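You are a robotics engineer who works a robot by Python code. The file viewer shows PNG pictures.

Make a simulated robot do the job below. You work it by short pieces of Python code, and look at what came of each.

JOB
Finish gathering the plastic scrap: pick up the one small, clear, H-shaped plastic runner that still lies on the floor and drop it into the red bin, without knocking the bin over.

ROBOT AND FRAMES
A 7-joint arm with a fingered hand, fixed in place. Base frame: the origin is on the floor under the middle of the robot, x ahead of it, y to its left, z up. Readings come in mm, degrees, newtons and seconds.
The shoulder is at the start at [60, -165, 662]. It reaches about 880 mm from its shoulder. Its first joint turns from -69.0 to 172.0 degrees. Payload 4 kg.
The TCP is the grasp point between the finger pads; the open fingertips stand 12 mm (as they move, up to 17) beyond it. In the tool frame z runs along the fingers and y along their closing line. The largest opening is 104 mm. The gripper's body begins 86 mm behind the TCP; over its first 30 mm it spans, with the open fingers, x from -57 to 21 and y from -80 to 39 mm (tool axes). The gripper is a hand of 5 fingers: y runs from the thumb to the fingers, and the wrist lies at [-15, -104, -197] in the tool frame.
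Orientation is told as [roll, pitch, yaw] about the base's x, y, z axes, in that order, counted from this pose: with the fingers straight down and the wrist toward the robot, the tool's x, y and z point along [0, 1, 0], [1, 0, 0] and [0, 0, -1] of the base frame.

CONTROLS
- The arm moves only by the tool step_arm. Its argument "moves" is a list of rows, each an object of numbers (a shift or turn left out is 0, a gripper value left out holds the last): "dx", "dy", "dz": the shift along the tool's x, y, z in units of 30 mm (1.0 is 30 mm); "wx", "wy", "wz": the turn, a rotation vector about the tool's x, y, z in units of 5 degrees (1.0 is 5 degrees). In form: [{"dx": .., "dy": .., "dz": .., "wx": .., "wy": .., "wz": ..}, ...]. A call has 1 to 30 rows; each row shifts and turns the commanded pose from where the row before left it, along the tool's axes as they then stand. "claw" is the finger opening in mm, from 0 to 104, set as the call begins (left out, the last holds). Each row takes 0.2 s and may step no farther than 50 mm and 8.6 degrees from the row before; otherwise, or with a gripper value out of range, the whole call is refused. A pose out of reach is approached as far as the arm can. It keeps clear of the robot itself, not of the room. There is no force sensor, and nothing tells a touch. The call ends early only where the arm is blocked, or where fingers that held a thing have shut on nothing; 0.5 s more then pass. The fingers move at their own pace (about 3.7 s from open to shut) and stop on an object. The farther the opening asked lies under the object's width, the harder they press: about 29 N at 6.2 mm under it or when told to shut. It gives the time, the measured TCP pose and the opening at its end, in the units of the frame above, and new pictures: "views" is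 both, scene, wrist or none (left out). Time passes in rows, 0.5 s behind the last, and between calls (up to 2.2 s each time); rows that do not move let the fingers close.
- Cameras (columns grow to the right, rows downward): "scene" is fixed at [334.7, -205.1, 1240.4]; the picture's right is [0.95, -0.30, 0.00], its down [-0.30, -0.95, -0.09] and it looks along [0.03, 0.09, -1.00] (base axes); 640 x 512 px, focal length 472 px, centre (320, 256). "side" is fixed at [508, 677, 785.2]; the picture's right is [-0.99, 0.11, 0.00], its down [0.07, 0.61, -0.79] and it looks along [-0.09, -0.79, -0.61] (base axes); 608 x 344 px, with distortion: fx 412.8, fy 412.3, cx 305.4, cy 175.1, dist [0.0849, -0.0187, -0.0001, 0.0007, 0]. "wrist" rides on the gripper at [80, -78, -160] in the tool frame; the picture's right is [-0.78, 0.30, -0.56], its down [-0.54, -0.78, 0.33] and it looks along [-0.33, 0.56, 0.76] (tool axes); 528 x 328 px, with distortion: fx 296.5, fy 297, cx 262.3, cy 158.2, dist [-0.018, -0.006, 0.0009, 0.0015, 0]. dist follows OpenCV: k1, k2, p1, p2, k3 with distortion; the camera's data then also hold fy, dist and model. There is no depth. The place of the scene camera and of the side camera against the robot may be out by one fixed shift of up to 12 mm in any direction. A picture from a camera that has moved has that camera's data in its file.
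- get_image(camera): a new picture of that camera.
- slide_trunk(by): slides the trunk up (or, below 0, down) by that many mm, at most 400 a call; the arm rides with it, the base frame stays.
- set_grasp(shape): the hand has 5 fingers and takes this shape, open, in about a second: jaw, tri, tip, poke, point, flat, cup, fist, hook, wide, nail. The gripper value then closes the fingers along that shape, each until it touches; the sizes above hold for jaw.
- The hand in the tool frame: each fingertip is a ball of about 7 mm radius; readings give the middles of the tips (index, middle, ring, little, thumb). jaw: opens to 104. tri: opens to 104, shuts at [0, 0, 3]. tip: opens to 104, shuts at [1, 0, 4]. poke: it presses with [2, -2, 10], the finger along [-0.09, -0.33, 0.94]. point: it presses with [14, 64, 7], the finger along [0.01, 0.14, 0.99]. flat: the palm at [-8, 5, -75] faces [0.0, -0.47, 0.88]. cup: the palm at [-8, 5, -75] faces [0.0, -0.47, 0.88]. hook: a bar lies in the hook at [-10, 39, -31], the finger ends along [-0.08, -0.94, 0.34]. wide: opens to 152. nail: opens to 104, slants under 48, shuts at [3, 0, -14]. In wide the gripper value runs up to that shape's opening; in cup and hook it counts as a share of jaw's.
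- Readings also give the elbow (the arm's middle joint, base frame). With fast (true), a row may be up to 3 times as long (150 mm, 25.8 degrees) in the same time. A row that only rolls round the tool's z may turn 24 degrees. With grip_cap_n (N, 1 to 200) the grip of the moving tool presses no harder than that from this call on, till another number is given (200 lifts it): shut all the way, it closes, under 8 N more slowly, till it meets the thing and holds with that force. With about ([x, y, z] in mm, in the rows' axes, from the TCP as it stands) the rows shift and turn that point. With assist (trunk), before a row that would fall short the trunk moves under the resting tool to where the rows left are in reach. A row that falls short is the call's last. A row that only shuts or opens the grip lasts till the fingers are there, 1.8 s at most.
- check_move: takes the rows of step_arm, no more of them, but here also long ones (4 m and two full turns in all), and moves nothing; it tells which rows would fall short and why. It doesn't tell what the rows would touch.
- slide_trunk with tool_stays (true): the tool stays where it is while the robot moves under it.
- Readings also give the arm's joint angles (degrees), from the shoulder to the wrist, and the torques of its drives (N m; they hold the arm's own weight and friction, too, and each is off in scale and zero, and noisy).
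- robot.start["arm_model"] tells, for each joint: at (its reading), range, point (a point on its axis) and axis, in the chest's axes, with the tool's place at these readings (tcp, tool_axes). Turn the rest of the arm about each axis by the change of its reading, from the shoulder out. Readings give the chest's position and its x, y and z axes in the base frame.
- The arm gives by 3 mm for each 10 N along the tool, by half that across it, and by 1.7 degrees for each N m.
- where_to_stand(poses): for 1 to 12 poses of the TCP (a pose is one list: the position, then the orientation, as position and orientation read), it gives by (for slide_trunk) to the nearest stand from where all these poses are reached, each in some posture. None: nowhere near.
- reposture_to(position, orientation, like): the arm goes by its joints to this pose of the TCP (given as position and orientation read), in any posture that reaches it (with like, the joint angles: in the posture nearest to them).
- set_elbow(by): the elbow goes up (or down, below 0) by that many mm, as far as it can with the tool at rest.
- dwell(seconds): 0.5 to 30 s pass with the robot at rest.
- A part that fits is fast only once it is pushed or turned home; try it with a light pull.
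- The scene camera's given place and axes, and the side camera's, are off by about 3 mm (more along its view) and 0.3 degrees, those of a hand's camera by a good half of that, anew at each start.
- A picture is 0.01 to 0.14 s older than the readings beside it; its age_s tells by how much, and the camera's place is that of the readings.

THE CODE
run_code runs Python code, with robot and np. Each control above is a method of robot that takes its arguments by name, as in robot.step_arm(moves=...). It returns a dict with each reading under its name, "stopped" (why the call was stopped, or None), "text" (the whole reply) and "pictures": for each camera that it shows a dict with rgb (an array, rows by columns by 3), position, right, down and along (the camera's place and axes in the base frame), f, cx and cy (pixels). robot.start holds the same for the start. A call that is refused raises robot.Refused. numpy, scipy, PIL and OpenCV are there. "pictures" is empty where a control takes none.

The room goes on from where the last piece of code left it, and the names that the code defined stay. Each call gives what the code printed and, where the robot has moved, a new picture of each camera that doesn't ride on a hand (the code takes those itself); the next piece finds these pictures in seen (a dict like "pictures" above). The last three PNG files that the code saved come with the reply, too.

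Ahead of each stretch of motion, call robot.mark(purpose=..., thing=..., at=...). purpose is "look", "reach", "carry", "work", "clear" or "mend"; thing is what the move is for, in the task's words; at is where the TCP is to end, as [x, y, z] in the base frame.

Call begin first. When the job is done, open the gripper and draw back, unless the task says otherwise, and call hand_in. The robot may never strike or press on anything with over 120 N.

Request:
begin()

```text
The code runs in /workdir/runs/start0.
t: 0.0
position: [624.5, 10.9, 454.8]
orientation: [0.2, 0.2, 0.0]
gripper_width: 103.4
shape: jaw
fingertips: [[6.1, 57.8, 2.8], [-11.0, 59.2, 4.6], [-28.5, 59.4, -0.6], [-42.2, 57.0, -18.5], [-0.1, -59.0, 1.9]]
joint angles: [73.8, 22.4, -69.2, 92.2, -138.1, 87.5, -118.5]
joint torques: [17.37, -1.66, 5.89, 0.93, -0.5, -0.55, 0.1]
elbow: [372.0, -280.3, 579.6]
trunk travel left (down, up): [-157.0, 753.0]
chest position: [2.4, -1.7, 662.8]
chest axes: [[1.0, 0.0, -0.0031], [0.0, 1.0, 0.0016], [0.0031, -0.0016, 1.0]]
at 0 s; pictures: scene, side
```

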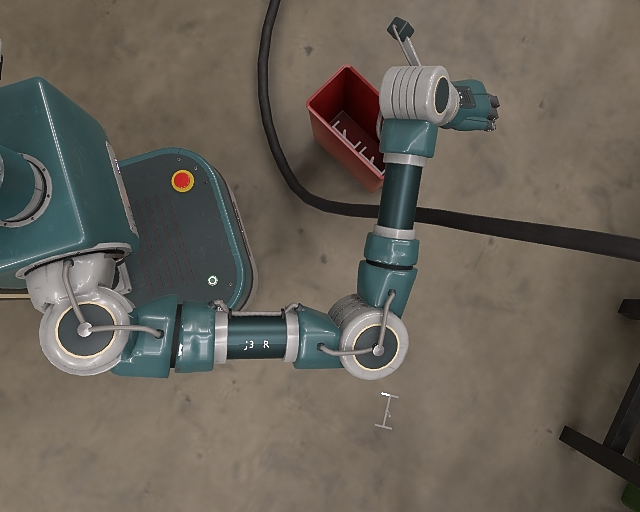

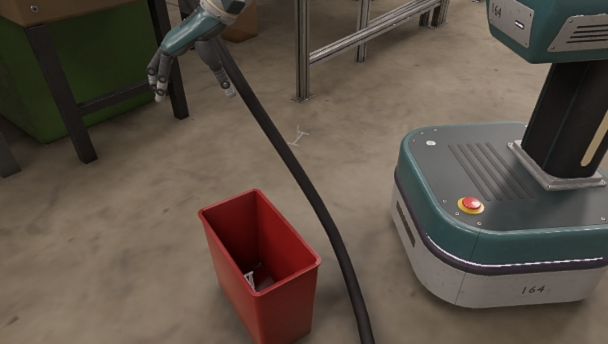

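```python
from PIL import Image
import cv2
print(robot.start.keys())
print(robot.start['arm_model'])
P={}
for c in ['scene','side','wrist']:
    r=robot.get_image(camera=c)
    P[c]=r['pictures'][c]
    print(c,{k:v for k,v in P[c].items() if k!='rgb'})
def crop(p,box,s,name):
    im=Image.fromarray(p['rgb']).crop(box)
    im=im.resize((im.width*s,im.height*s),Image.BICUBIC); im.save(name)
crop(P['scene'],(355,380,420,445),12,'a.png')
crop(P['side'],(270,110,330,160),14,'b.png')
Image.fromarray(P['wrist']['rgb']).save('c.png')
```

```text
dict_keys(['stopped', 'text', 't', 'position', 'orientation', 'gripper_width', 'shape', 'fingertips', 'joint angles', 'joint torques', 'elbow', 'trunk travel left (down, up)', 'chest position', 'chest axes', 'pictures', 'arm_model'])
{'at': [73.84, 22.38, -69.18, 92.19, -138.1, 87.49, -118.49], 'range': [[-66.0, 170.0], [-23.0, 147.0], [-147.0, 147.0], [2.0, 144.0], [-164.0, 164.0], [-115.0, 115.0], [-172.0, 172.0]], 'point': [[57.9, -93.9, 0.2], [57.9, -163.9, 0.4], [148.6, -202.8, -25.6], [369.0, -276.2, -81.2], [428.6, -193.2, -60.3], [516.9, -2.0, -5.4], [550.2, -2.1, -49.2]], 'axis': [[0.0, -1.0, 0.0016], [-0.2754, -0.0015, -0.9613], [0.889, -0.3811, -0.254], [0.1273, -0.3272, 0.9363], [0.4056, 0.8786, 0.2519], [-0.6992, 0.4758, -0.5336], [0.6059, -0.0018, -0.7955]], 'slides': [False, False, False, False, False, False, False], 'tcp': [622.4, 12.6, -202.2], 'tool_axes': [[0.0, 1.0, -0.0022], [1.0, 0.0001, 0.0052], [0.0052, -0.0022, -1.0]]}
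scene {'position': array([ 334.7, -205.1, 1240.4]), 'right': array([ 0.9533, -0.3019,  0.    ]), 'down': array([-0.3007, -0.9495, -0.0895]), 'along': array([ 0.027 ,  0.0853, -0.996 ]), 'f': 472.2, 'cx': 320.0, 'cy': 256.0, 'age_s': 0.118}
side {'position': array([508. , 677. , 785.2]), 'right': array([-0.9942,  0.1073,  0.    ]), 'down': array([ 0.0655,  0.6066, -0.7923]), 'along': array([-0.085 , -0.7877, -0.6101]), 'f': 412.8, 'cx': 305.4, 'cy': 175.1, 'fy': 412.3, 'dist': array([ 0.0849, -0.0187, -0.0001,  0.0007,  0.    ]), 'model': 'radial', 'age_s': 0.124}
wrist {'position': array([548.2,  90.8, 618.1]), 'right': array([ 0.2956, -0.7773,  0.5553]), 'down': array([-0.777 , -0.5337, -0.3337]), 'along': array([ 0.5557, -0.3329, -0.7618]), 'f': 296.5, 'cx': 262.3, 'cy': 158.2, 'fy': 297.0, 'dist': array([-0.018 , -0.006 ,  0.0009,  0.0015,  0.    ]), 'model': 'radial', 'age_s': 0.14}
at 0 s; pictures: a.png, b.png, c.png
```

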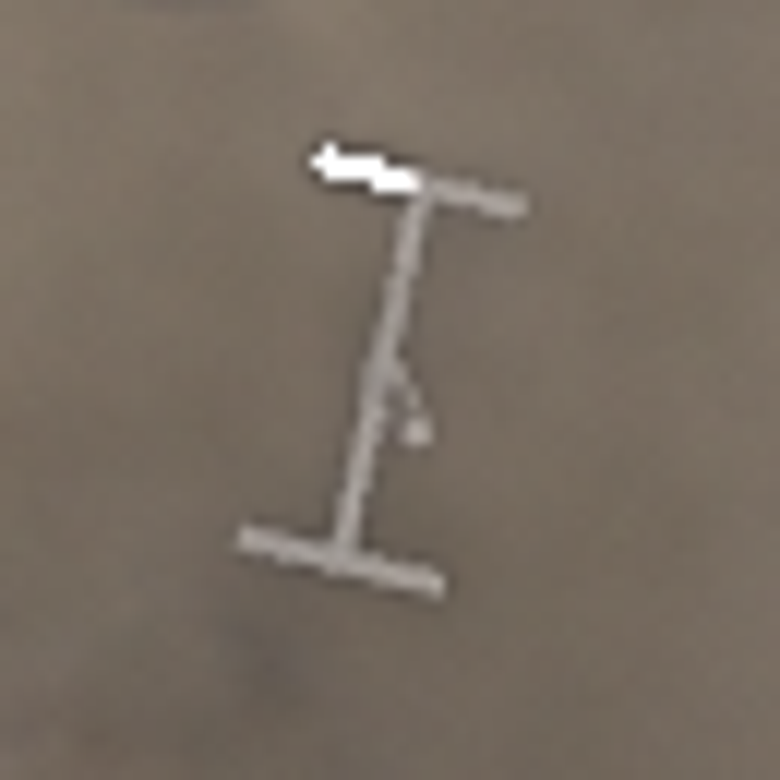

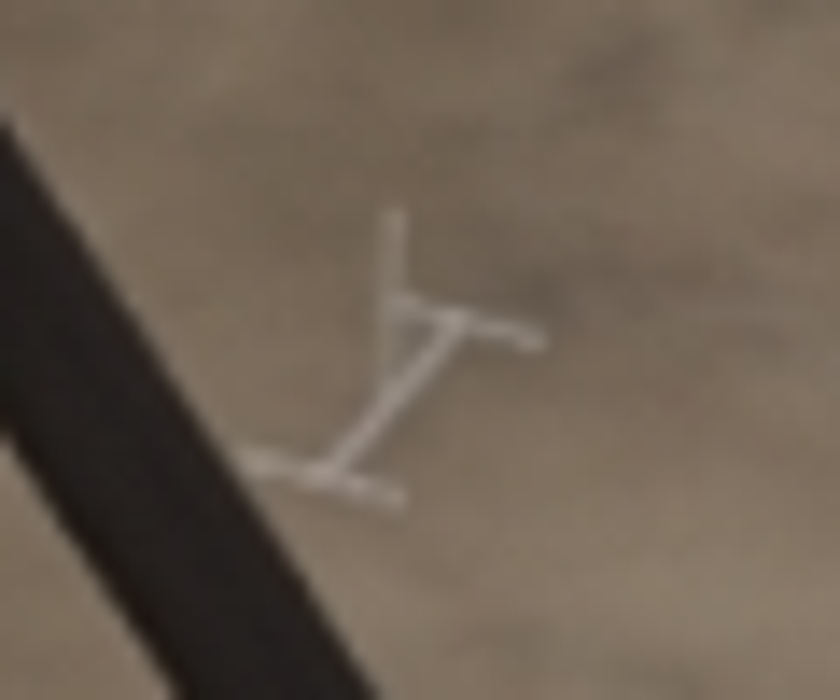

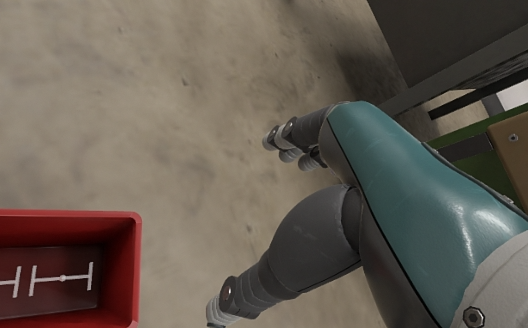

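```python
def ray(p,u,v):
    K=np.array([[p['f'],0,p['cx']],[0,p.get('fy',p['f']),p['cy']],[0,0,1]])
    d=np.array(p.get('dist',np.zeros(5)),float)
    x,y=cv2.undistortPoints(np.array([[[u,v]]],float),K,d)[0,0]
    r=x*p['right']+y*p['down']+p['along']
    return np.array(p['position'],float),r/np.linalg.norm(r)
def onz(p,u,v,z=0):
    o,r=ray(p,u,v); return o+r*(z-o[2])/r[2]
def tri(*rays):
    A=0;b=0
    for o,r in rays:
        M=np.eye(3)-np.outer(r,r);A=A+M;b=b+M@o
    x=np.linalg.solve(A,b)
    return x,[round(np.linalg.norm(np.cross(x-o,r)),1) for o,r in rays]
def proj(p,X):
    X=np.atleast_2d(X)-p['position']
    c=np.stack([X@p['right'],X@p['down'],X@p['along']],1)
    K=np.array([[p['f'],0,p['cx']],[0,p.get('fy',p['f']),p['cy']],[0,0,1]])
    return cv2.projectPoints(c,np.zeros(3),np.zeros(3),K,np.array(p.get('dist',np.zeros(5)),float))[0][:,0]
np.set_printoptions(precision=1,suppress=True)
sc=lambda x,y:(355+x/12-.5,380+y/12-.5)
sd=lambda x,y:(270+x/14-.5,110+y/14-.5)
pts={'nearJ':((420,187),(327,473)),'farJ':((342,560),(462,322)),'top':((416,432),(395,210)),'base':((381,372),(390,398)),'nearL':((313,160),(405,498)),'farL':((238,537),(545,343)),'farR':((443,585),(385,300))}
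for k,(a,b) in pts.items():
    print(k,tri(ray(P['scene'],*sc(*a)),ray(P['side'],*sd(*b))),onz(P['scene'],*sc(*a),2),onz(P['side'],*sd(*b),2))
crop(P['scene'],(290,50,420,210),6,'a.png')
crop(P['side'],(180,170,350,344),6,'b.png')
crop(P['wrist'],(0,190,170,328),6,'c.png')
```

```text
nearJ (array([ 426.6, -489.6,   21.1]), [np.float64(2.0), np.float64(2.0)]) [ 430.1 -494.4    2. ] [ 422.6 -518.1    2. ]
farJ (array([ 387.1, -557.7,   19.2]), [np.float64(2.1), np.float64(2.1)]) [ 389.9 -563.     2. ] [ 382.3 -584.7    2. ]
top (array([ 406.6, -522.8,   73.3]), [np.float64(2.1), np.float64(2.1)]) [ 413.2 -542.6    2. ] [ 394.2 -642.2    2. ]
base (array([ 407.6, -523.7,   19.5]), [np.float64(1.3), np.float64(1.3)]) [ 410.  -528.5    2. ] [ 404.  -550.7    2. ]
nearL (array([ 407.9, -477.9,   20.1]), [np.float64(1.0), np.float64(1.0)]) [ 410.  -482.1    2. ] [ 404.5 -504.9    2. ]
farL (array([ 367.6, -546.8,   18.4]), [np.float64(2.3), np.float64(2.3)]) [ 370.3 -551.8    2. ] [ 362.3 -572.3    2. ]
farR (array([ 405.5, -568.6,   20.2]), [np.float64(2.1), np.float64(2.1)]) [ 408.7 -574.4    2. ] [ 401.  -597.5    2. ]
at 0 s; pictures: a.png, b.png, c.png
```

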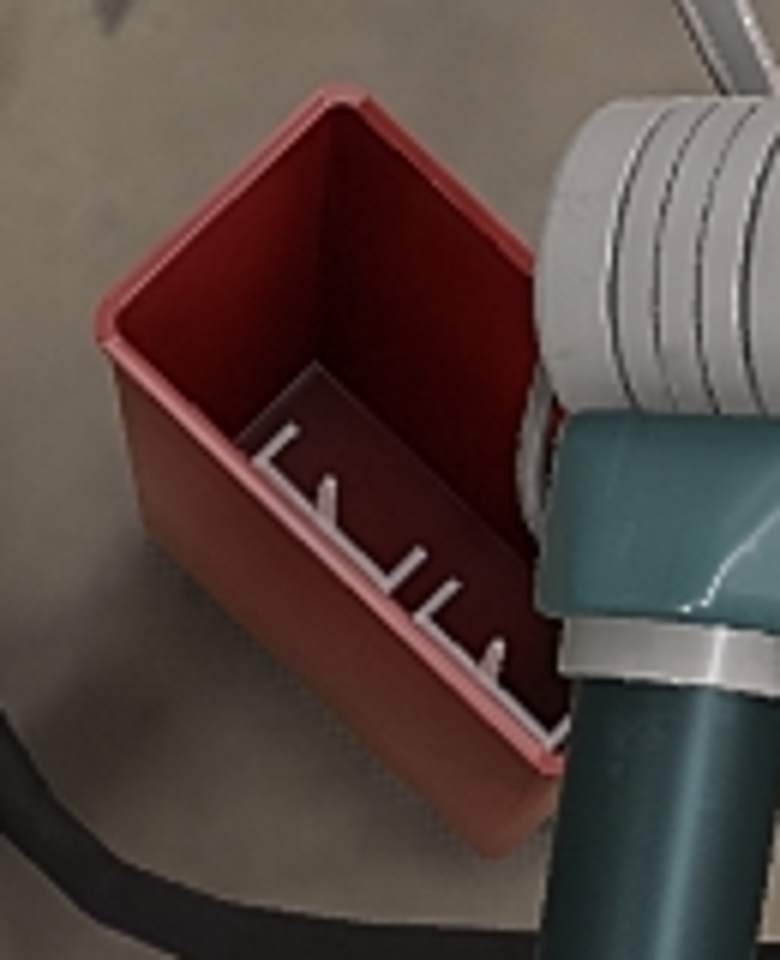

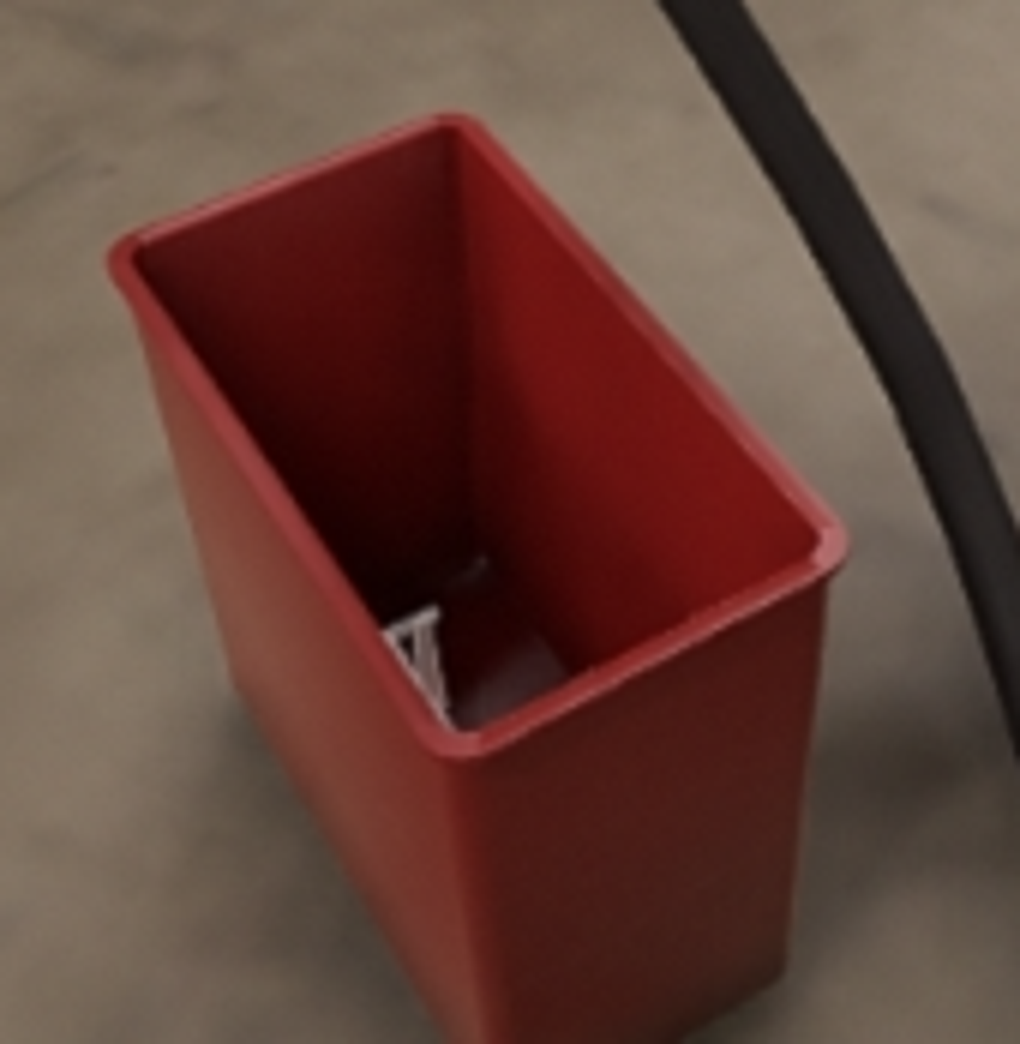

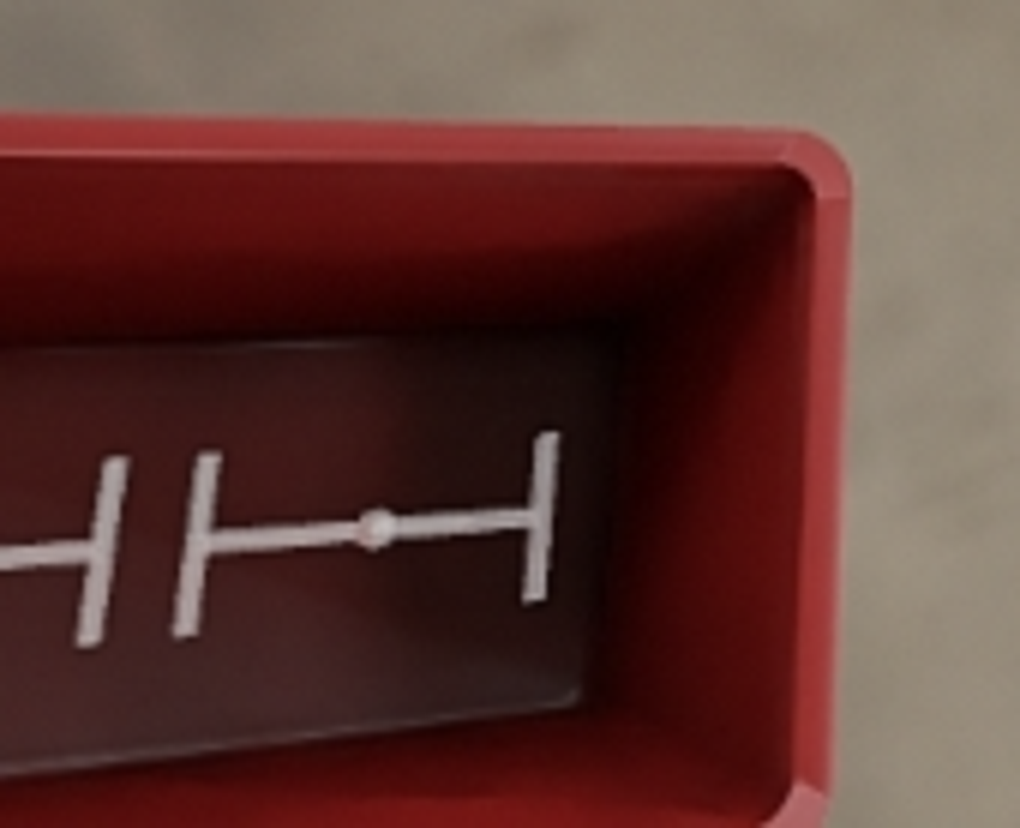

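```python
sc2=lambda x,y:(290+x/6-.5,50+y/6-.5)
sd2=lambda x,y:(180+x/6-.5,170+y/6-.5)
wr2=lambda x,y:(x/6-.5,190+y/6-.5)
print('A',tri(ray(P['scene'],*sc2(342,95)),ray(P['side'],*sd2(462,745))))
print('B',tri(ray(P['scene'],*sc2(105,328)),ray(P['side'],*sd2(835,548))))
print('C',tri(ray(P['scene'],*sc2(552,765)),ray(P['side'],*sd2(455,120))))
print('C w',tri(ray(P['wrist'],*wr2(800,815)),ray(P['side'],*sd2(455,120))))
print('D w',tri(ray(P['wrist'],*wr2(822,160)),ray(P['side'],*sd2(120,255))))
print('Bbottom',tri(ray(P['scene'],*sc2(148,530)),ray(P['side'],*sd2(785,975))))
# hose
for uv in [(273,10),(264,80),(275,150),(305,196),(350,209),(450,218),(540,232),(630,249)]:
    out=[]
    for z in [20,100,200,300,400,500]:
        X=onz(P['scene'],*uv,z); out.append(proj(P['side'],X)[0])
    print(uv,onz(P['scene'],*uv,20),np.array(out).round().tolist())
im=cv2.resize(P['side']['rgb'],None,fx=2,fy=2,interpolation=cv2.INTER_CUBIC)
for uv in [(273,10),(264,80),(275,150),(305,196),(350,209),(450,218),(540,232),(630,249)]:
    for z in range(0,700,50):
        q=proj(P['side'],onz(P['scene'],*uv,z))[0]*2
        if abs(q).max()<3000: cv2.circle(im,(int(q[0]),int(q[1])),2,(255,255,0) if z%100==0 and z else ((0,255,0) if z==0 else (0,255,255)),-1)
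Image.fromarray(im).save('a.png')
crop(P['scene'],(0,0,640,512),2,'b.png')
```

```text
A (array([543.2, 266.5, 238.6]), [np.float64(2.2), np.float64(2.2)])
B (array([435.3, 209.4, 235.6]), [np.float64(0.6), np.float64(0.6)])
C (array([540.8,   4.8, 235.3]), [np.float64(0.3), np.float64(0.3)])
C w (array([541.8,  -4.7, 227.4]), [np.float64(0.8), np.float64(0.8)])
D w (array([650.8,  51.8, 226. ]), [np.float64(0.5), np.float64(0.5)])
Bbottom (array([447.7, 205.2,  17.8]), [np.float64(0.6), np.float64(0.6)])
(273, 10) [448.8 579.1  20. ] [[344.0, 609.0], [346.0, 533.0], [348.0, 438.0], [350.0, 343.0], [352.0, 249.0], [355.0, 153.0]]
(264, 80) [367.7 397.1  20. ] [[372.0, 435.0], [372.0, 385.0], [372.0, 321.0], [372.0, 254.0], [372.0, 183.0], [373.0, 107.0]]
(275, 150) [339.3 204.1  20. ] [[363.0, 326.0], [363.0, 290.0], [364.0, 243.0], [364.0, 191.0], [365.0, 135.0], [367.0, 73.0]]
(305, 196) [378.  62.  20.] [[333.0, 272.0], [334.0, 242.0], [336.0, 202.0], [338.0, 158.0], [341.0, 109.0], [343.0, 54.0]]
(350, 209) [480.   -6.5  20. ] [[287.0, 253.0], [289.0, 225.0], [293.0, 188.0], [297.0, 146.0], [302.0, 99.0], [307.0, 47.0]]
(450, 218) [ 721.8 -108.1   20. ] [[190.0, 231.0], [195.0, 205.0], [202.0, 170.0], [210.0, 131.0], [219.0, 88.0], [229.0, 38.0]]
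(540, 232) [ 933.5 -213.8   20. ] [[113.0, 210.0], [120.0, 186.0], [130.0, 153.0], [141.0, 117.0], [153.0, 75.0], [166.0, 28.0]]
(630, 249) [1141.2 -326.3   20. ] [[45.0, 189.0], [54.0, 167.0], [66.0, 136.0], [79.0, 102.0], [93.0, 63.0], [109.0, 18.0]]
at 0 s; pictures: a.png, b.png
```

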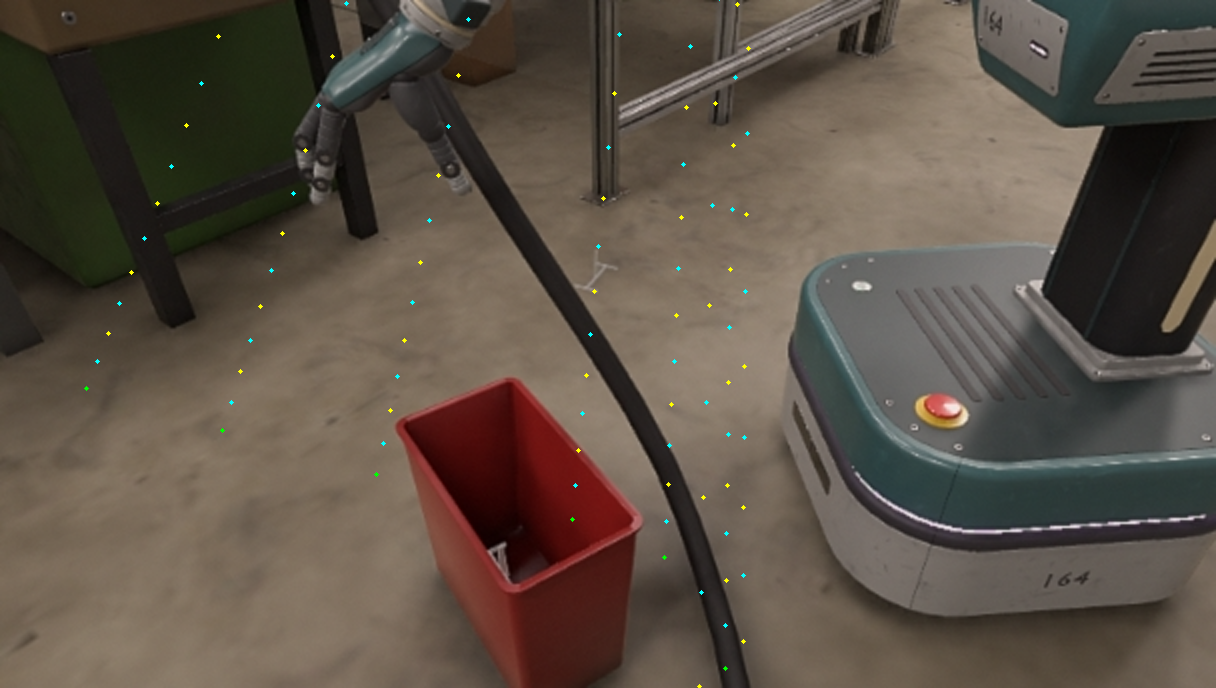

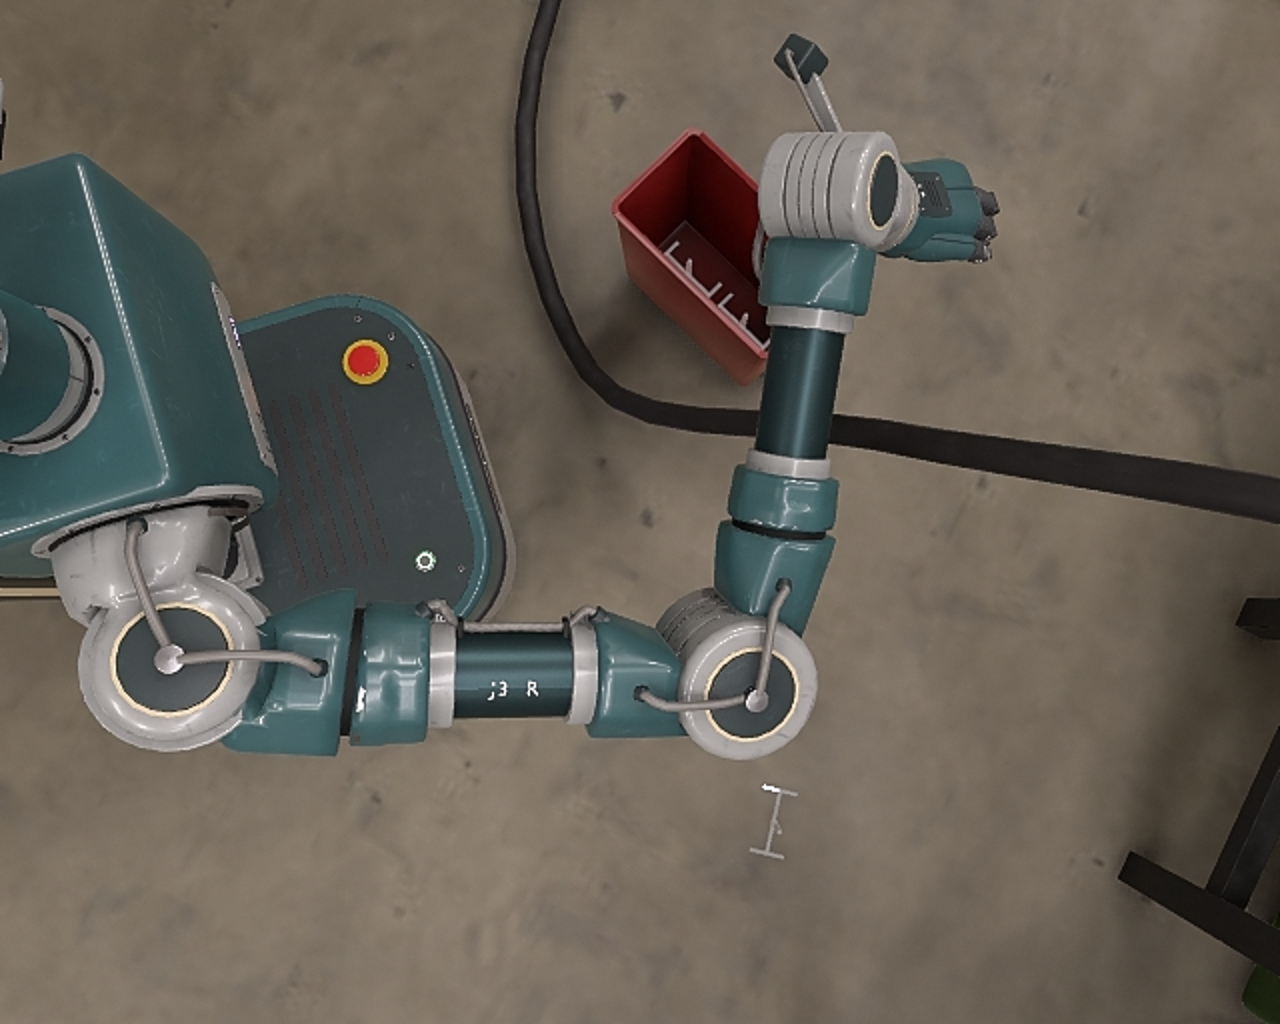

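```python
from scipy import ndimage as ni
g=P['scene']['rgb'].astype(float).mean(2)
gs=P['side']['rgb'].astype(float).mean(2)
def prof(g,c,n,L=22):
    t=np.arange(-L,L+.01,.1)
    v=ni.map_coordinates(g,[c[1]+t*n[1],c[0]+t*n[0]],order=1,mode='nearest')
    i=len(t)//2
    th=(np.median(v[i-20:i+20])+ (np.median(v[:40])+np.median(v[-40:]))/2)/2
    a=i
    while a>0 and v[a]<th:a-=1
    b=i
    while b<len(t)-1 and v[b]<th:b+=1
    return np.array(c)+np.array(n)*(t[a]+t[b])/2,t[b]-t[a]
S=np.array([(273,5),(267,35),(264,70),(264,100),(268,128),(276,152),(287,176),(305,196),(330,206),(350,209),(370,211),(425,215),(450,218),(480,222),(510,227),(540,232),(570,238),(600,243),(632,249)],float)
T=np.gradient(S,axis=0);T/=np.linalg.norm(T,axis=1)[:,None]
SS=[prof(g,s,(-t[1],t[0]),18) for s,t in zip(S,T)]
D=np.array([(222,52),(235,74),(250,100),(270,130),(293,165),(315,198),(333,230),(346,266),(358,300),(367,338)],float)
T=np.gradient(D,axis=0);T/=np.linalg.norm(T,axis=1)[:,None]
DD=np.array([prof(gs,s,(-t[1],t[0]),14)[0] if i>1 else s for i,(s,t) in enumerate(zip(D,T))])
DDf=np.concatenate([np.linspace(DD[i],DD[i+1],50) for i in range(len(DD)-1)])
H=[]
for c,w in SS:
    zs=np.arange(0,800,2.)
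    X=np.array([onz(P['scene'],*c,z) for z in zs]);q=proj(P['side'],X)
    d=np.linalg.norm(q[:,None]-DDf[None],axis=2).min(1);i=d.argmin()
    dep=(X[i]-P['scene']['position'])@P['scene']['along']
    print(c,round(w,1),X[i],round(d[i],1),'dia',round(w*dep/472.2,1))
    H.append((c,w,X[i],d[i]))
```

```text
[273.4   5.1] 10.9 [419.5 360.9 374. ] 0.3 dia 21.1
[266.   34.9] 11.9 [394.3 367.9 272. ] 0.1 dia 25.6
[262.   69.9] 11.8 [365.6 334.7 196. ] 7.5 dia 27.2
[262.1 100.1] 14.5 [345.4 296.5 128. ] 9.9 dia 35.3
[268.7 127.8] 11.1 [340.9 253.   56. ] 2.7 dia 28.7
[276.4 151.8] 11.7 [341.4 196.2  26. ] 0.1 dia 30.8
[288.1 175.3] 10.9 [351.7 118.1  58. ] 0.2 dia 27.8
[305.1 195.9] 10.7 [374.9  41.7 114. ] 0.3 dia 25.9
[329.9 206.3] 12.1 [418.4 -14.7 190. ] 0.2 dia 27.3
[349.9 209.4] 12.3 [452.7 -44.2 246. ] 0.3 dia 26.2
[370.  210.9] 13.1 [484.3 -67.6 298. ] 0.3 dia 26.5
[425.  215.1] 15.2 [ 555.8 -121.3  416. ] 0.1 dia 26.9
[449.9 219. ] 16.4 [ 581.5 -144.6  460. ] 0.3 dia 27.4
[479.7 224.1] 17.4 [ 621.7 -168.3  472. ] 17.4 dia 28.6
[509.7 228.9] 18.8 [ 664.3 -190.8  476. ] 38.8 dia 30.7
[539.7 233.4] 20.0 [ 704.7 -212.5  484. ] 59.6 dia 32.3
[570. 238.] 21.1 [ 744.3 -233.9  492. ] 79.9 dia 33.7
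[600.  242.8] 22.1 [ 781.2 -255.   502. ] 99.3 dia 34.8
[632.1 248.6] 22.5 [ 818.  -277.6  514. ] 119.1 dia 34.8
at 0 s; pictures: none, as the robot has not moved
```

```python
from scipy.spatial.transform import Rotation as Rot
from scipy.interpolate import CubicSpline, PchipInterpolator
HP=[]
for c,w,X,d in H[5:]:
    if d<1: HP.append(X)
    else:
        o,r=ray(P['scene'],*c); dep=27.2*472.2/w
        HP.append(o+r*dep/(r@P['scene']['along']))
HP=np.array(HP);print(HP)
HF=np.concatenate([np.linspace(HP[i],HP[i+1],12) for i in range(len(HP)-1)])
print('estop',tri(ray(P['scene'],182,180.5),ray(P['side'],471,202)))
print('alu leg',onz(P['side'],302,100,18),'table leg',onz(P['side'],181,118,18))
R0=np.array([[0,1,0],[1,0,0],[0,0,-1.]]).T
def Rof(o): return Rot.from_euler('xyz',o,degrees=True).as_matrix()@R0
def path(W,vmax=40,acc=10):
    W=np.array(W,float)
    s=np.r_[0,np.cumsum(np.linalg.norm(np.diff(W[:,:3],axis=0),axis=1))]
    u=np.linspace(0,s[-1],2000)
    Q=np.c_[CubicSpline(s,W[:,:3],bc_type='natural')(u),PchipInterpolator(s,W[:,3:])(u)]
    L=np.r_[0,np.cumsum(np.linalg.norm(np.diff(Q[:,:3],axis=0),axis=1))]
    for n in range(1,200):
        v=np.array([min(vmax,acc*(i+1),acc*(n-i)) for i in range(n)],float)
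        if v.sum()>=L[-1]:break
    t=np.r_[0,np.cumsum(v)]/v.sum()*L[-1]
    return np.stack([np.interp(t,L,Q[:,k]) for k in range(6)],1)
def rows(Q):
    out=[]
    for a,b in zip(Q[:-1],Q[1:]):
        Ra,Rb=Rof(a[3:]),Rof(b[3:])
        d=Ra.T@(b[:3]-a[:3])/30; w=np.degrees(Rot.from_matrix(Ra.T@Rb).as_rotvec())/5
        out.append(dict(zip(['dx','dy','dz','wx','wy','wz'],map(float,np.r_[d,w]))))
    return out
def clear(q,lo=(-58,-80,-129),hi=(24,74,17)):
    Xt=(HF-q[:3])@Rof(q[3:])
    d=np.linalg.norm(np.maximum(np.maximum(np.array(lo)-Xt,Xt-np.array(hi)),0),axis=1).min()-14
    dw=np.linalg.norm(Xt-[-15,-104,-197],axis=1).min()-14-65
    dc=np.linalg.norm(Xt-[80,-78,-160],axis=1).min()-14-30
    return round(d),round(dw),round(dc)
cur=np.r_[robot.start['position'],robot.start['orientation']]
W=[cur,[520,0,452,0,0,-5],[425,-80,425,0,0,-17],[392,-220,365,0,0,-30],[400,-410,260,0,0,-41],[408,-526,135,0,0,-45]]
Q=path(W)
for q in Q: print(q,clear(q),round(np.linalg.norm(q[:3]+Rof(q[3:])@[-15,-104,-197]-[60,-165,662])))
r=robot.check_move(moves=rows(Q));print(r)
print(robot.where_to_stand(poses=[[408,-526,30,0,0,-45],[542,130,250,0,0,12]])['text'])
```

```text
[[ 341.4  196.2   26. ]
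 [ 351.7  118.1   58. ]
 [ 374.9   41.7  114. ]
 [ 418.4  -14.7  190. ]
 [ 452.7  -44.2  246. ]
 [ 484.3  -67.6  298. ]
 [ 555.8 -121.3  416. ]
 [ 581.5 -144.6  460. ]
 [ 607.6 -170.1  509.7]
 [ 626.6 -192.4  563.5]
 [ 646.2 -211.3  603.5]
 [ 665.4 -228.4  636.2]
 [ 683.9 -244.1  663. ]
 [ 712.5 -261.8  672.7]]
estop (array([132.5, 118.7, 262.6]), [np.float64(0.6), np.float64(0.6)])
alu leg [ 362.  -802.1   18. ] table leg [ 818.9 -705.    18. ]
[624.5  10.9 454.8   0.2   0.2   0. ] (63, 153, 239) 488
[614.7  11.  454.9   0.2   0.2  -0.3] (63, 157, 241) 479
[595.2  10.9 455.    0.1   0.1  -1. ] (63, 168, 246) 461
[565.9   9.4 454.7   0.1   0.1  -2.3] (62, 185, 253) 434
[527.6   2.4 452.7   0.    0.   -4.5] (52, 204, 260) 397
[492.1 -13.1 448.    0.    0.   -7.4] (30, 219, 261) 360
[461.3 -35.9 440.7   0.    0.  -11.2] (20, 229, 257) 326
[435.9 -63.9 431.    0.    0.  -15.1] (32, 236, 248) 296
[416.6 -95.6 418.9   0.    0.  -18.7] (32, 237, 235) 272
[ 403.8 -129.7  404.9    0.     0.   -22.2] (47, 235, 218) 256
[ 396.4 -164.9  389.6    0.     0.   -25.6] (78, 231, 200) 250
[ 392.9 -200.4  373.8    0.     0.   -28.6] (113, 227, 184) 252
[ 391.6 -236.1  357.8    0.     0.   -31.1] (143, 225, 171) 260
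[ 391.8 -271.7  341.6    0.     0.   -33.4] (172, 226, 164) 274
[ 393.  -306.8  324.6    0.     0.   -35.6] (203, 229, 162) 293
[ 394.9 -341.3  306.2    0.     0.   -37.6] (233, 236, 167) 316
[ 397.3 -374.6  285.9    0.     0.   -39.4] (256, 245, 178) 343
[ 399.7 -406.2  263.     0.     0.   -40.8] (278, 258, 194) 371
[ 401.9 -435.6  237.4    0.     0.   -42.1] (299, 273, 213) 402
[ 403.8 -463.   209.6    0.     0.   -43.1] (322, 289, 235) 434
[ 405.6 -488.8  180.3    0.     0.   -44.1] (346, 308, 260) 467
[ 406.8 -507.5  157.7    0.     0.   -44.6] (365, 323, 279) 492
[ 407.6 -519.9  142.6    0.     0.   -44.9] (379, 333, 293) 509
[ 408. -526.  135.    0.    0.  -45.] (385, 339, 300) 517
{'stopped': None, 'text': 'every row is in reach\nfingertips at the last pose, as now bent (base frame): [[455.0, -563.0, 135.0], [444.0, -576.0, 134.0], [432.0, -588.0, 138.0], [419.0, -597.0, 157.0], [368.0, -485.0, 135.0]]', 'every row is in reach': '', 'fingertips at the last pose, as now bent (base frame)': [[455.0, -563.0, 135.0], [444.0, -576.0, 134.0], [432.0, -588.0, 138.0], [419.0, -597.0, 157.0], [368.0, -485.0, 135.0]], 'pictures': {}}
by: -100.0
at 0 s; pictures: scene, side
```

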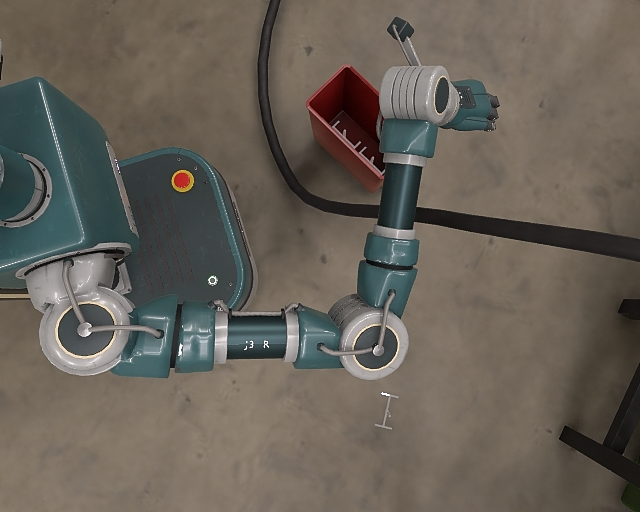

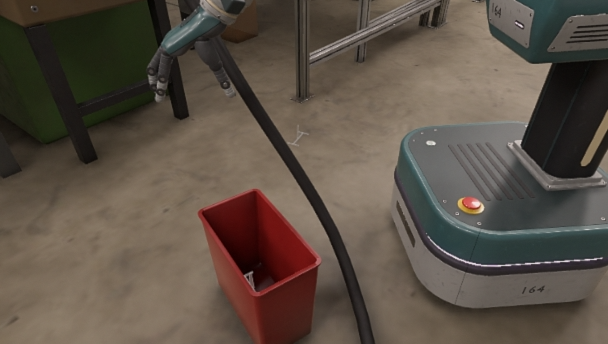

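```python
W=[cur,[520,2,482,0,0,-5],[420,-80,478,0,0,-19],[388,-220,400,0,0,-32],[400,-410,270,0,0,-41],[408,-526,135,0,0,-45]]
Q=path(W)
for q in Q: print(q,clear(q),round(np.linalg.norm(q[:3]+Rof(q[3:])@[-15,-104,-197]-[60,-165,662])))
print(robot.check_move(moves=rows(np.r_[Q,[[408,-526,80,0,0,-45],[408,-526,20,0,0,-45]]]))['text'])
print(robot.check_move(moves=rows(np.r_[Q[::2],[[408,-526,80,0,0,-45],[408,-526,20,0,0,-45],[408,-526,120,0,0,-45],[385,-300,320,0,0,-35],[390,-80,410,0,0,-15],[470,70,370,0,0,3],[542,130,300,0,0,12],[542,130,245,0,0,12]]]))['text'])
for p in [[408,-526,30,0,0,-45],[542,130,250,0,0,12]]: print(robot.where_to_stand(poses=[p])['text'])
```

```text
[624.5  10.9 454.8   0.2   0.2   0. ] (63, 153, 239) 488
[615.2  11.3 457.6   0.2   0.2  -0.2] (64, 159, 243) 480
[596.5  11.8 463.1   0.1   0.1  -0.8] (67, 172, 250) 462
[568.5  11.2 471.    0.1   0.1  -2. ] (70, 192, 262) 437
[531.1   5.4 479.9   0.    0.   -4.3] (66, 218, 276) 401
[495.5  -9.  485.5   0.    0.   -7.2] (51, 240, 285) 365
[463.5 -30.9 487.    0.    0.  -11.5] (48, 257, 287) 331
[436.1 -58.2 483.7   0.    0.  -16.1] (63, 268, 283) 298
[414.5 -89.2 474.8   0.    0.  -20. ] (67, 272, 272) 270
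[ 400.3 -122.1  459.8    0.     0.   -23.6] (68, 269, 255) 249
[ 392.3 -155.2  441.1    0.     0.   -26.9] (83, 261, 235) 238
[ 388.8 -188.   420.5    0.     0.   -29.7] (107, 251, 213) 236
[ 388.  -220.7  399.5    0.     0.   -32. ] (136, 243, 195) 241
[ 388.5 -253.8  379.     0.     0.   -34. ] (162, 237, 180) 253
[ 390.  -286.9  358.6    0.     0.   -35.7] (187, 235, 172) 270
[ 392.2 -319.7  337.8    0.     0.   -37.2] (214, 237, 169) 291
[ 394.8 -351.9  316.1    0.     0.   -38.7] (241, 242, 173) 316
[ 397.6 -383.   292.9    0.     0.   -39.9] (262, 250, 183) 343
[ 400.2 -412.5  267.7    0.     0.   -41.1] (282, 262, 198) 372
[ 402.4 -440.   240.3    0.     0.   -42.2] (302, 276, 216) 403
[ 404.3 -465.8  211.3    0.     0.   -43.1] (324, 291, 237) 435
[ 405.9 -490.4  181.2    0.     0.   -44. ] (347, 309, 261) 467
[ 406.9 -508.3  158.2    0.     0.   -44.5] (366, 323, 280) 492
[ 407.7 -520.1  142.7    0.     0.   -44.8] (379, 334, 293) 509
[ 408. -526.  135.    0.    0.  -45.] (385, 339, 300) 517
would fall short: row 10, 11, 12, 25, 26 (row 10: joint 4 at its end (1 is at the shoulder); short by 19.0 mm and 2.0 degrees; another posture of the arm reaches the last pose; with assist the robot looks for a place from which the rows are in reach)
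fingertips at the last pose, as now bent (base frame): [[455.0, -563.0, 20.0], [444.0, -576.0, 19.0], [432.0, -588.0, 23.0], [420.0, -597.0, 42.0], [368.0, -485.0, 21.0]]
would fall short: row 5, 6, 13, 14 (row 5: joint 4 at its end (1 is at the shoulder); short by 18.0 mm and 1.0 degrees; another posture of the arm reaches the last pose; with assist the robot looks for a place from which the rows are in reach)
fingertips at the last pose, as now bent (base frame): [[598.0, 148.0, 243.0], [603.0, 131.0, 242.0], [606.0, 115.0, 246.0], [607.0, 100.0, 265.0], [485.0, 118.0, 244.0]]
by: -100.0
by: 0.0
at 0 s; pictures: scene, side
```

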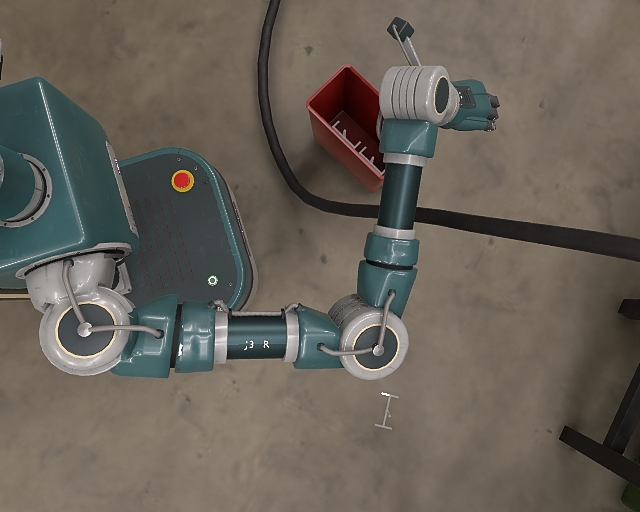

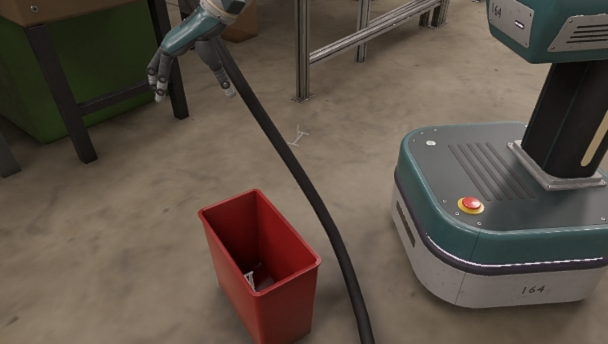

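```python
def wd(q): return round(np.linalg.norm(q[:3]+Rof(q[3:])@[-15,-104,-197]-[60,-165,662]))
for yaw in [-15,-30,-45,-60,-75]:
    W=[cur,[520,2,480,0,0,-5],[430,-80,475,0,0,max(-22,yaw)],[412,-220,395,0,0,max(-36,yaw)],[410,-410,265,0,0,yaw],[408,-526,135,0,0,yaw]]
    Q=path(W)
    print(yaw,len(Q)-1,min(clear(q)[0] for q in Q),min(wd(q) for q in Q))
    print(robot.check_move(moves=rows(np.r_[Q,[[408,-526,z,0,0,yaw] for z in (100,70,45,25)]]))['text'])
```

```text
-15 24 43 249
every row is in reach
fingertips at the last pose, as now bent (base frame): [[468.0, -536.0, 25.0], [464.0, -553.0, 24.0], [460.0, -569.0, 28.0], [454.0, -583.0, 47.0], [353.0, -512.0, 25.0]]
-30 24 44 257
every row is in reach
fingertips at the last pose, as now bent (base frame): [[463.0, -551.0, 25.0], [455.0, -566.0, 24.0], [447.0, -581.0, 28.0], [438.0, -593.0, 47.0], [359.0, -497.0, 25.0]]
-45 24 44 260
would fall short: row 26, 27, 28 (row 26: joint 5 at its end (1 is at the shoulder); short by 14.0 mm and 0.0 degrees; another posture of the arm reaches the last pose; with assist the robot looks for a place from which the rows are in reach)
fingertips at the last pose, as now bent (base frame): [[455.0, -564.0, 25.0], [444.0, -576.0, 24.0], [432.0, -588.0, 28.0], [420.0, -598.0, 47.0], [368.0, -485.0, 25.0]]
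-60 24 44 259
every row is in reach
fingertips at the last pose, as now bent (base frame): [[444.0, -574.0, 25.0], [430.0, -584.0, 24.0], [415.0, -592.0, 28.0], [401.0, -598.0, 47.0], [380.0, -476.0, 25.0]]
-75 24 44 259
every row is in reach
fingertips at the last pose, as now bent (base frame): [[431.0, -581.0, 25.0], [414.0, -587.0, 24.0], [398.0, -591.0, 28.0], [383.0, -593.0, 47.0], [394.0, -470.0, 25.0]]
at 0 s; pictures: scene, side
```

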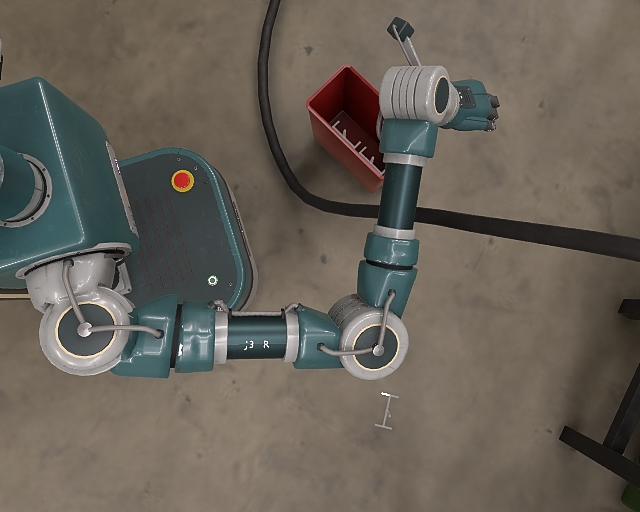

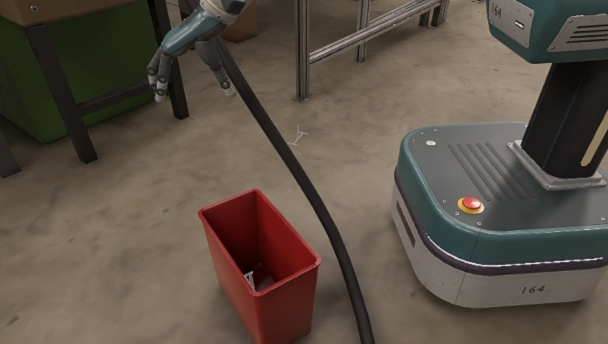

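```python
am=robot.start['arm_model'];C0=np.array(robot.start['chest position']);CA=np.array(robot.start['chest axes']).T
def fk(j):
    R=np.eye(3);t=np.zeros(3);ps=[]
    for k in range(7):
        p=np.array(am['point'][k]);a=np.array(am['axis'][k]);ps.append(C0+CA@(R@p+t))
        Rk=Rot.from_rotvec(a/np.linalg.norm(a)*np.radians(j[k]-am['at'][k])).as_matrix()
        t=t+R@(p-Rk@p);R=R@Rk
    return C0+CA@(R@am['tcp']+t),CA@R@np.array(am['tool_axes']).T,np.array(ps)
def ik(q,j):
    j=np.array(j,float)
    def e(j):
        p,R,_=fk(j);return np.r_[p-q[:3],200*Rot.from_matrix(R@Rof(q[3:]).T).as_rotvec()]
    for _ in range(8):
        e0=e(j);J=np.stack([(e(j+np.eye(7)[k]*.01)-e0)/.01 for k in range(7)],1)
        j-=np.linalg.pinv(J)@e0
    return j
yaw=-30
W=[cur,[520,4,480,0,0,-5],[428,-78,475,0,0,-22],[413,-220,392,0,0,-30],[410,-410,265,0,0,yaw],[408,-526,135,0,0,yaw]]
Q=path(W)
W2=[[408,-526,30,0,0,yaw],[408,-515,110,0,0,yaw],[400,-330,290,0,0,-25],[405,-90,410,0,0,-5],[470,75,375,0,0,18],[540,128,290,0,0,27]]
Q2=path(W2)
j=am['at']
for q in np.r_[Q,Q2]:
    j=ik(q,j);print(q,clear(q),wd(q),j.round(),fk(j)[2][3].round())
print(robot.check_move(moves=rows(np.r_[Q,[[408,-526,z,0,0,yaw] for z in (100,70,45,20)]]))['text'])
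print(robot.check_move(moves=rows(np.r_[Q[::2],Q2[::2],Q2[-1:]]))['text'])
```

```text
[624.5  10.9 454.8   0.2   0.2   0. ] (63, 153, 239) 488 [  73.   22.  -69.   92. -138.   87. -119.] [ 370. -278.  578.]
[615.3  11.6 457.4   0.2   0.2  -0.1] (64, 159, 243) 480 [  73.   23.  -69.   94. -138.   88. -117.] [ 369. -281.  578.]
[596.8  12.7 462.5   0.1   0.1  -0.5] (68, 171, 251) 463 [  73.   24.  -69.   98. -138.   91. -115.] [ 368. -285.  578.]
[568.9  12.9 469.7   0.1   0.1  -1.8] (71, 192, 263) 437 [  73.   25.  -69.  104. -138.   96. -111.] [ 366. -291.  578.]
[531.9   7.7 477.9   0.    0.   -4.1] (68, 218, 277) 403 [  73.   26.  -68.  112. -137.  102. -105.] [ 362. -298.  577.]
[496.9  -6.9 483.    0.    0.   -7.7] (51, 239, 284) 368 [  72.   28.  -67.  120. -137.  108.  -98.] [ 357. -309.  575.]
[466.1 -29.7 484.1   0.    0.  -13.5] (46, 255, 284) 335 [  71.   30.  -66.  126. -136.  115.  -91.] [ 349. -320.  570.]
[440.6 -58.  480.4   0.    0.  -19.4] (59, 264, 276) 306 [  69.   33.  -65.  132. -135.  121.  -85.] [ 338. -337.  564.]
[422.3 -90.1 470.5   0.    0.  -23.1] (58, 263, 262) 280 [  66.   39.  -64.  137. -135.  122.  -82.] [ 317. -364.  559.]
[ 412.9 -123.5  454.3    0.     0.   -25.8] (56, 255, 240) 263 [  63.   46.  -64.  140. -137.  119.  -81.] [ 287. -396.  556.]
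[ 410.2 -156.3  434.5    0.     0.   -28. ] (69, 242, 216) 257 [  59.   53.  -64.  141. -139.  114.  -82.] [ 252. -427.  557.]
[ 411.1 -188.3  413.2    0.     0.   -29.5] (93, 228, 192) 259 [  55.   60.  -65.  141. -142.  106.  -83.] [ 216. -452.  564.]
[ 413.  -220.1  391.9    0.     0.   -30. ] (116, 219, 173) 266 [  51.   67.  -65.  140. -145.   98.  -85.] [ 181. -472.  577.]
[ 414.1 -252.6  371.4    0.     0.   -30. ] (139, 215, 161) 277 [  48.   74.  -66.  138. -147.   89.  -86.] [ 150. -487.  592.]
[ 414.3 -285.3  351.3    0.     0.   -30. ] (164, 218, 157) 292 [  45.   79.  -67.  135. -149.   80.  -87.] [ 125. -496.  609.]
[ 413.6 -318.   331.2    0.     0.   -30. ] (193, 226, 161) 311 [  42.   83.  -69.  131. -151.   71.  -88.] [ 105. -501.  624.]
[ 412.5 -350.2  310.3    0.     0.   -30. ] (224, 238, 172) 332 [  40.   86.  -70.  127. -152.   63.  -88.] [  92. -504.  635.]
[ 411.2 -381.5  288.1    0.     0.   -30. ] (256, 254, 188) 357 [  37.   88.  -72.  122. -154.   56.  -88.] [  85. -505.  641.]
[ 410.  -411.3  263.9    0.     0.   -30. ] (286, 272, 207) 384 [  35.   88.  -74.  116. -157.   49.  -87.] [  82. -505.  641.]
[ 409.1 -439.1  237.4    0.     0.   -30. ] (314, 292, 228) 413 [  34.   87.  -75.  110. -159.   43.  -86.] [  84. -504.  636.]
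[ 408.6 -465.2  209.2    0.     0.   -30. ] (339, 312, 251) 443 [  32.   85.  -77.  103. -161.   37.  -85.] [  89. -503.  625.]
[ 408.2 -490.   180.     0.     0.   -30. ] (364, 333, 275) 475 [  30.   83.  -78.   95. -164.   31.  -83.] [  96. -500.  610.]
[ 408.1 -508.1  157.6    0.     0.   -30. ] (384, 349, 294) 500 [  29.   80.  -78.   89. -166.   27.  -82.] [ 102. -497.  597.]
[ 408.  -520.   142.5    0.     0.   -30. ] (397, 360, 307) 516 [  28.   78.  -79.   84. -167.   24.  -81.] [ 106. -495.  587.]
[ 408. -526.  135.    0.    0.  -30.] (404, 366, 314) 525 [  28.   77.  -79.   82. -167.   23.  -81.] [ 108. -493.  581.]
[ 408. -526.   30.    0.    0.  -30.] (427, 380, 337) 596 [  22.   60.  -76.   58. -184.   15.  -69.] [ 134. -452.  493.]
[ 408.  -525.4   39.6    0.     0.   -30. ] (424, 378, 334) 589 [  22.   62.  -76.   61. -182.   16.  -70.] [ 132. -457.  502.]
[ 408.1 -524.    58.8    0.     0.   -30. ] (418, 374, 328) 575 [  24.   66.  -78.   67. -180.   18.  -71.] [ 129. -467.  520.]
[ 408.1 -520.3   87.5    0.     0.   -30. ] (408, 366, 318) 553 [  27.   70.  -80.   74. -176.   21.  -73.] [ 123. -479.  545.]
[ 407.9 -509.8  124.5    0.     0.   -30. ] (391, 353, 301) 522 [  30.   76.  -82.   83. -171.   25.  -77.] [ 114. -490.  575.]
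[ 407.4 -491.1  158.2    0.     0.   -29.7] (369, 336, 279) 489 [  32.   80.  -82.   92. -168.   30.  -80.] [ 104. -497.  598.]
[ 406.5 -466.5  187.8    0.     0.   -29.1] (345, 316, 256) 456 [  34.   83.  -82.  100. -165.   35.  -82.] [  96. -501.  615.]
[ 405.5 -438.2  213.9    0.     0.   -28.4] (318, 296, 232) 424 [  36.   85.  -81.  107. -163.   40.  -84.] [  91. -503.  626.]
[ 404.1 -407.8  237.4    0.     0.   -27.5] (290, 276, 211) 394 [  37.   86.  -80.  114. -162.   46.  -85.] [  88. -504.  632.]
[ 402.6 -376.1  259.4    0.     0.   -26.5] (258, 260, 193) 365 [  39.   86.  -78.  120. -160.   52.  -86.] [  89. -504.  633.]
[ 400.8 -344.   280.7    0.     0.   -25.5] (225, 246, 179) 337 [  40.   86.  -77.  126. -159.   58.  -87.] [  93. -503.  631.]
[ 398.8 -312.   302.1    0.     0.   -24.3] (193, 236, 172) 312 [  42.   84.  -76.  131. -157.   64.  -88.] [ 100. -502.  626.]
[ 396.8 -280.1  323.6    0.     0.   -22.5] (164, 231, 173) 288 [  44.   82.  -74.  135. -155.   71.  -89.] [ 112. -499.  617.]
[ 395.1 -247.8  344.6    0.     0.   -20.2] (138, 230, 181) 269 [  46.   78.  -73.  139. -153.   77.  -90.] [ 129. -494.  606.]
[ 394.2 -214.8  364.4    0.     0.   -17.3] (110, 232, 194) 254 [  49.   73.  -71.  142. -150.   84.  -92.] [ 152. -486.  592.]
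[ 394.7 -180.6  382.1    0.     0.   -14.1] (79, 235, 209) 245 [  52.   67.  -70.  144. -148.   90.  -93.] [ 182. -472.  576.]
[ 397.  -145.   396.6    0.     0.   -10.5] (50, 238, 226) 243 [  55.   60.  -70.  144. -146.   96.  -94.] [ 217. -451.  561.]
[ 401.8 -108.1  406.9    0.     0.    -6.8] (39, 240, 242) 250 [  58.   52.  -70.  143. -145.  100.  -95.] [ 252. -423.  549.]
[409.1 -70.7 412.    0.    0.   -3. ] (39, 240, 256) 264 [  60.   45.  -71.  140. -145.  102.  -96.] [ 283. -393.  540.]
[418.9 -33.4 412.1   0.    0.    1.7] (29, 237, 268) 284 [  61.   39.  -73.  136. -145.  102.  -99.] [ 306. -363.  534.]
[431.2   2.7 407.2   0.    0.    7. ] (45, 230, 276) 310 [  62.   33.  -74.  131. -145.   99. -102.] [ 323. -337.  530.]
[446.2  36.7 397.1   0.    0.   12.2] (72, 221, 280) 339 [  63.   29.  -76.  125. -146.   94. -107.] [ 335. -313.  526.]
[464.   66.9 381.2   0.    0.   16.8] (86, 207, 278) 371 [  63.   25.  -78.  119. -147.   89. -111.] [ 343. -292.  522.]
[484.5  90.8 359.1   0.    0.   20.4] (86, 189, 270) 405 [  62.   22.  -79.  112. -147.   82. -115.] [ 348. -275.  516.]
[506.4 108.2 332.7   0.    0.   23.5] (77, 168, 257) 439 [  61.   19.  -81.  104. -148.   76. -120.] [ 349. -260.  509.]
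[523.2 118.7 311.6   0.    0.   25.4] (76, 152, 247) 464 [  61.   17.  -82.   98. -148.   71. -123.] [ 350. -249.  504.]
[534.4 124.9 297.2   0.    0.   26.5] (80, 143, 240) 481 [  60.   16.  -82.   94. -148.   67. -125.] [ 350. -241.  500.]
[540. 128. 290.   0.   0.  27.] (83, 139, 237) 490 [  60.   15.  -83.   91. -148.   66. -126.] [ 350. -236.  499.]
every row is in reach
fingertips at the last pose, as now bent (base frame): [[463.0, -551.0, 20.0], [455.0, -566.0, 19.0], [447.0, -581.0, 23.0], [438.0, -593.0, 42.0], [359.0, -498.0, 21.0]]
every row is in reach
fingertips at the last pose, as now bent (base frame): [[590.0, 160.0, 288.0], [598.0, 145.0, 287.0], [606.0, 130.0, 291.0], [611.0, 115.0, 310.0], [488.0, 101.0, 289.0]]
at 0 s; pictures: scene, side
```

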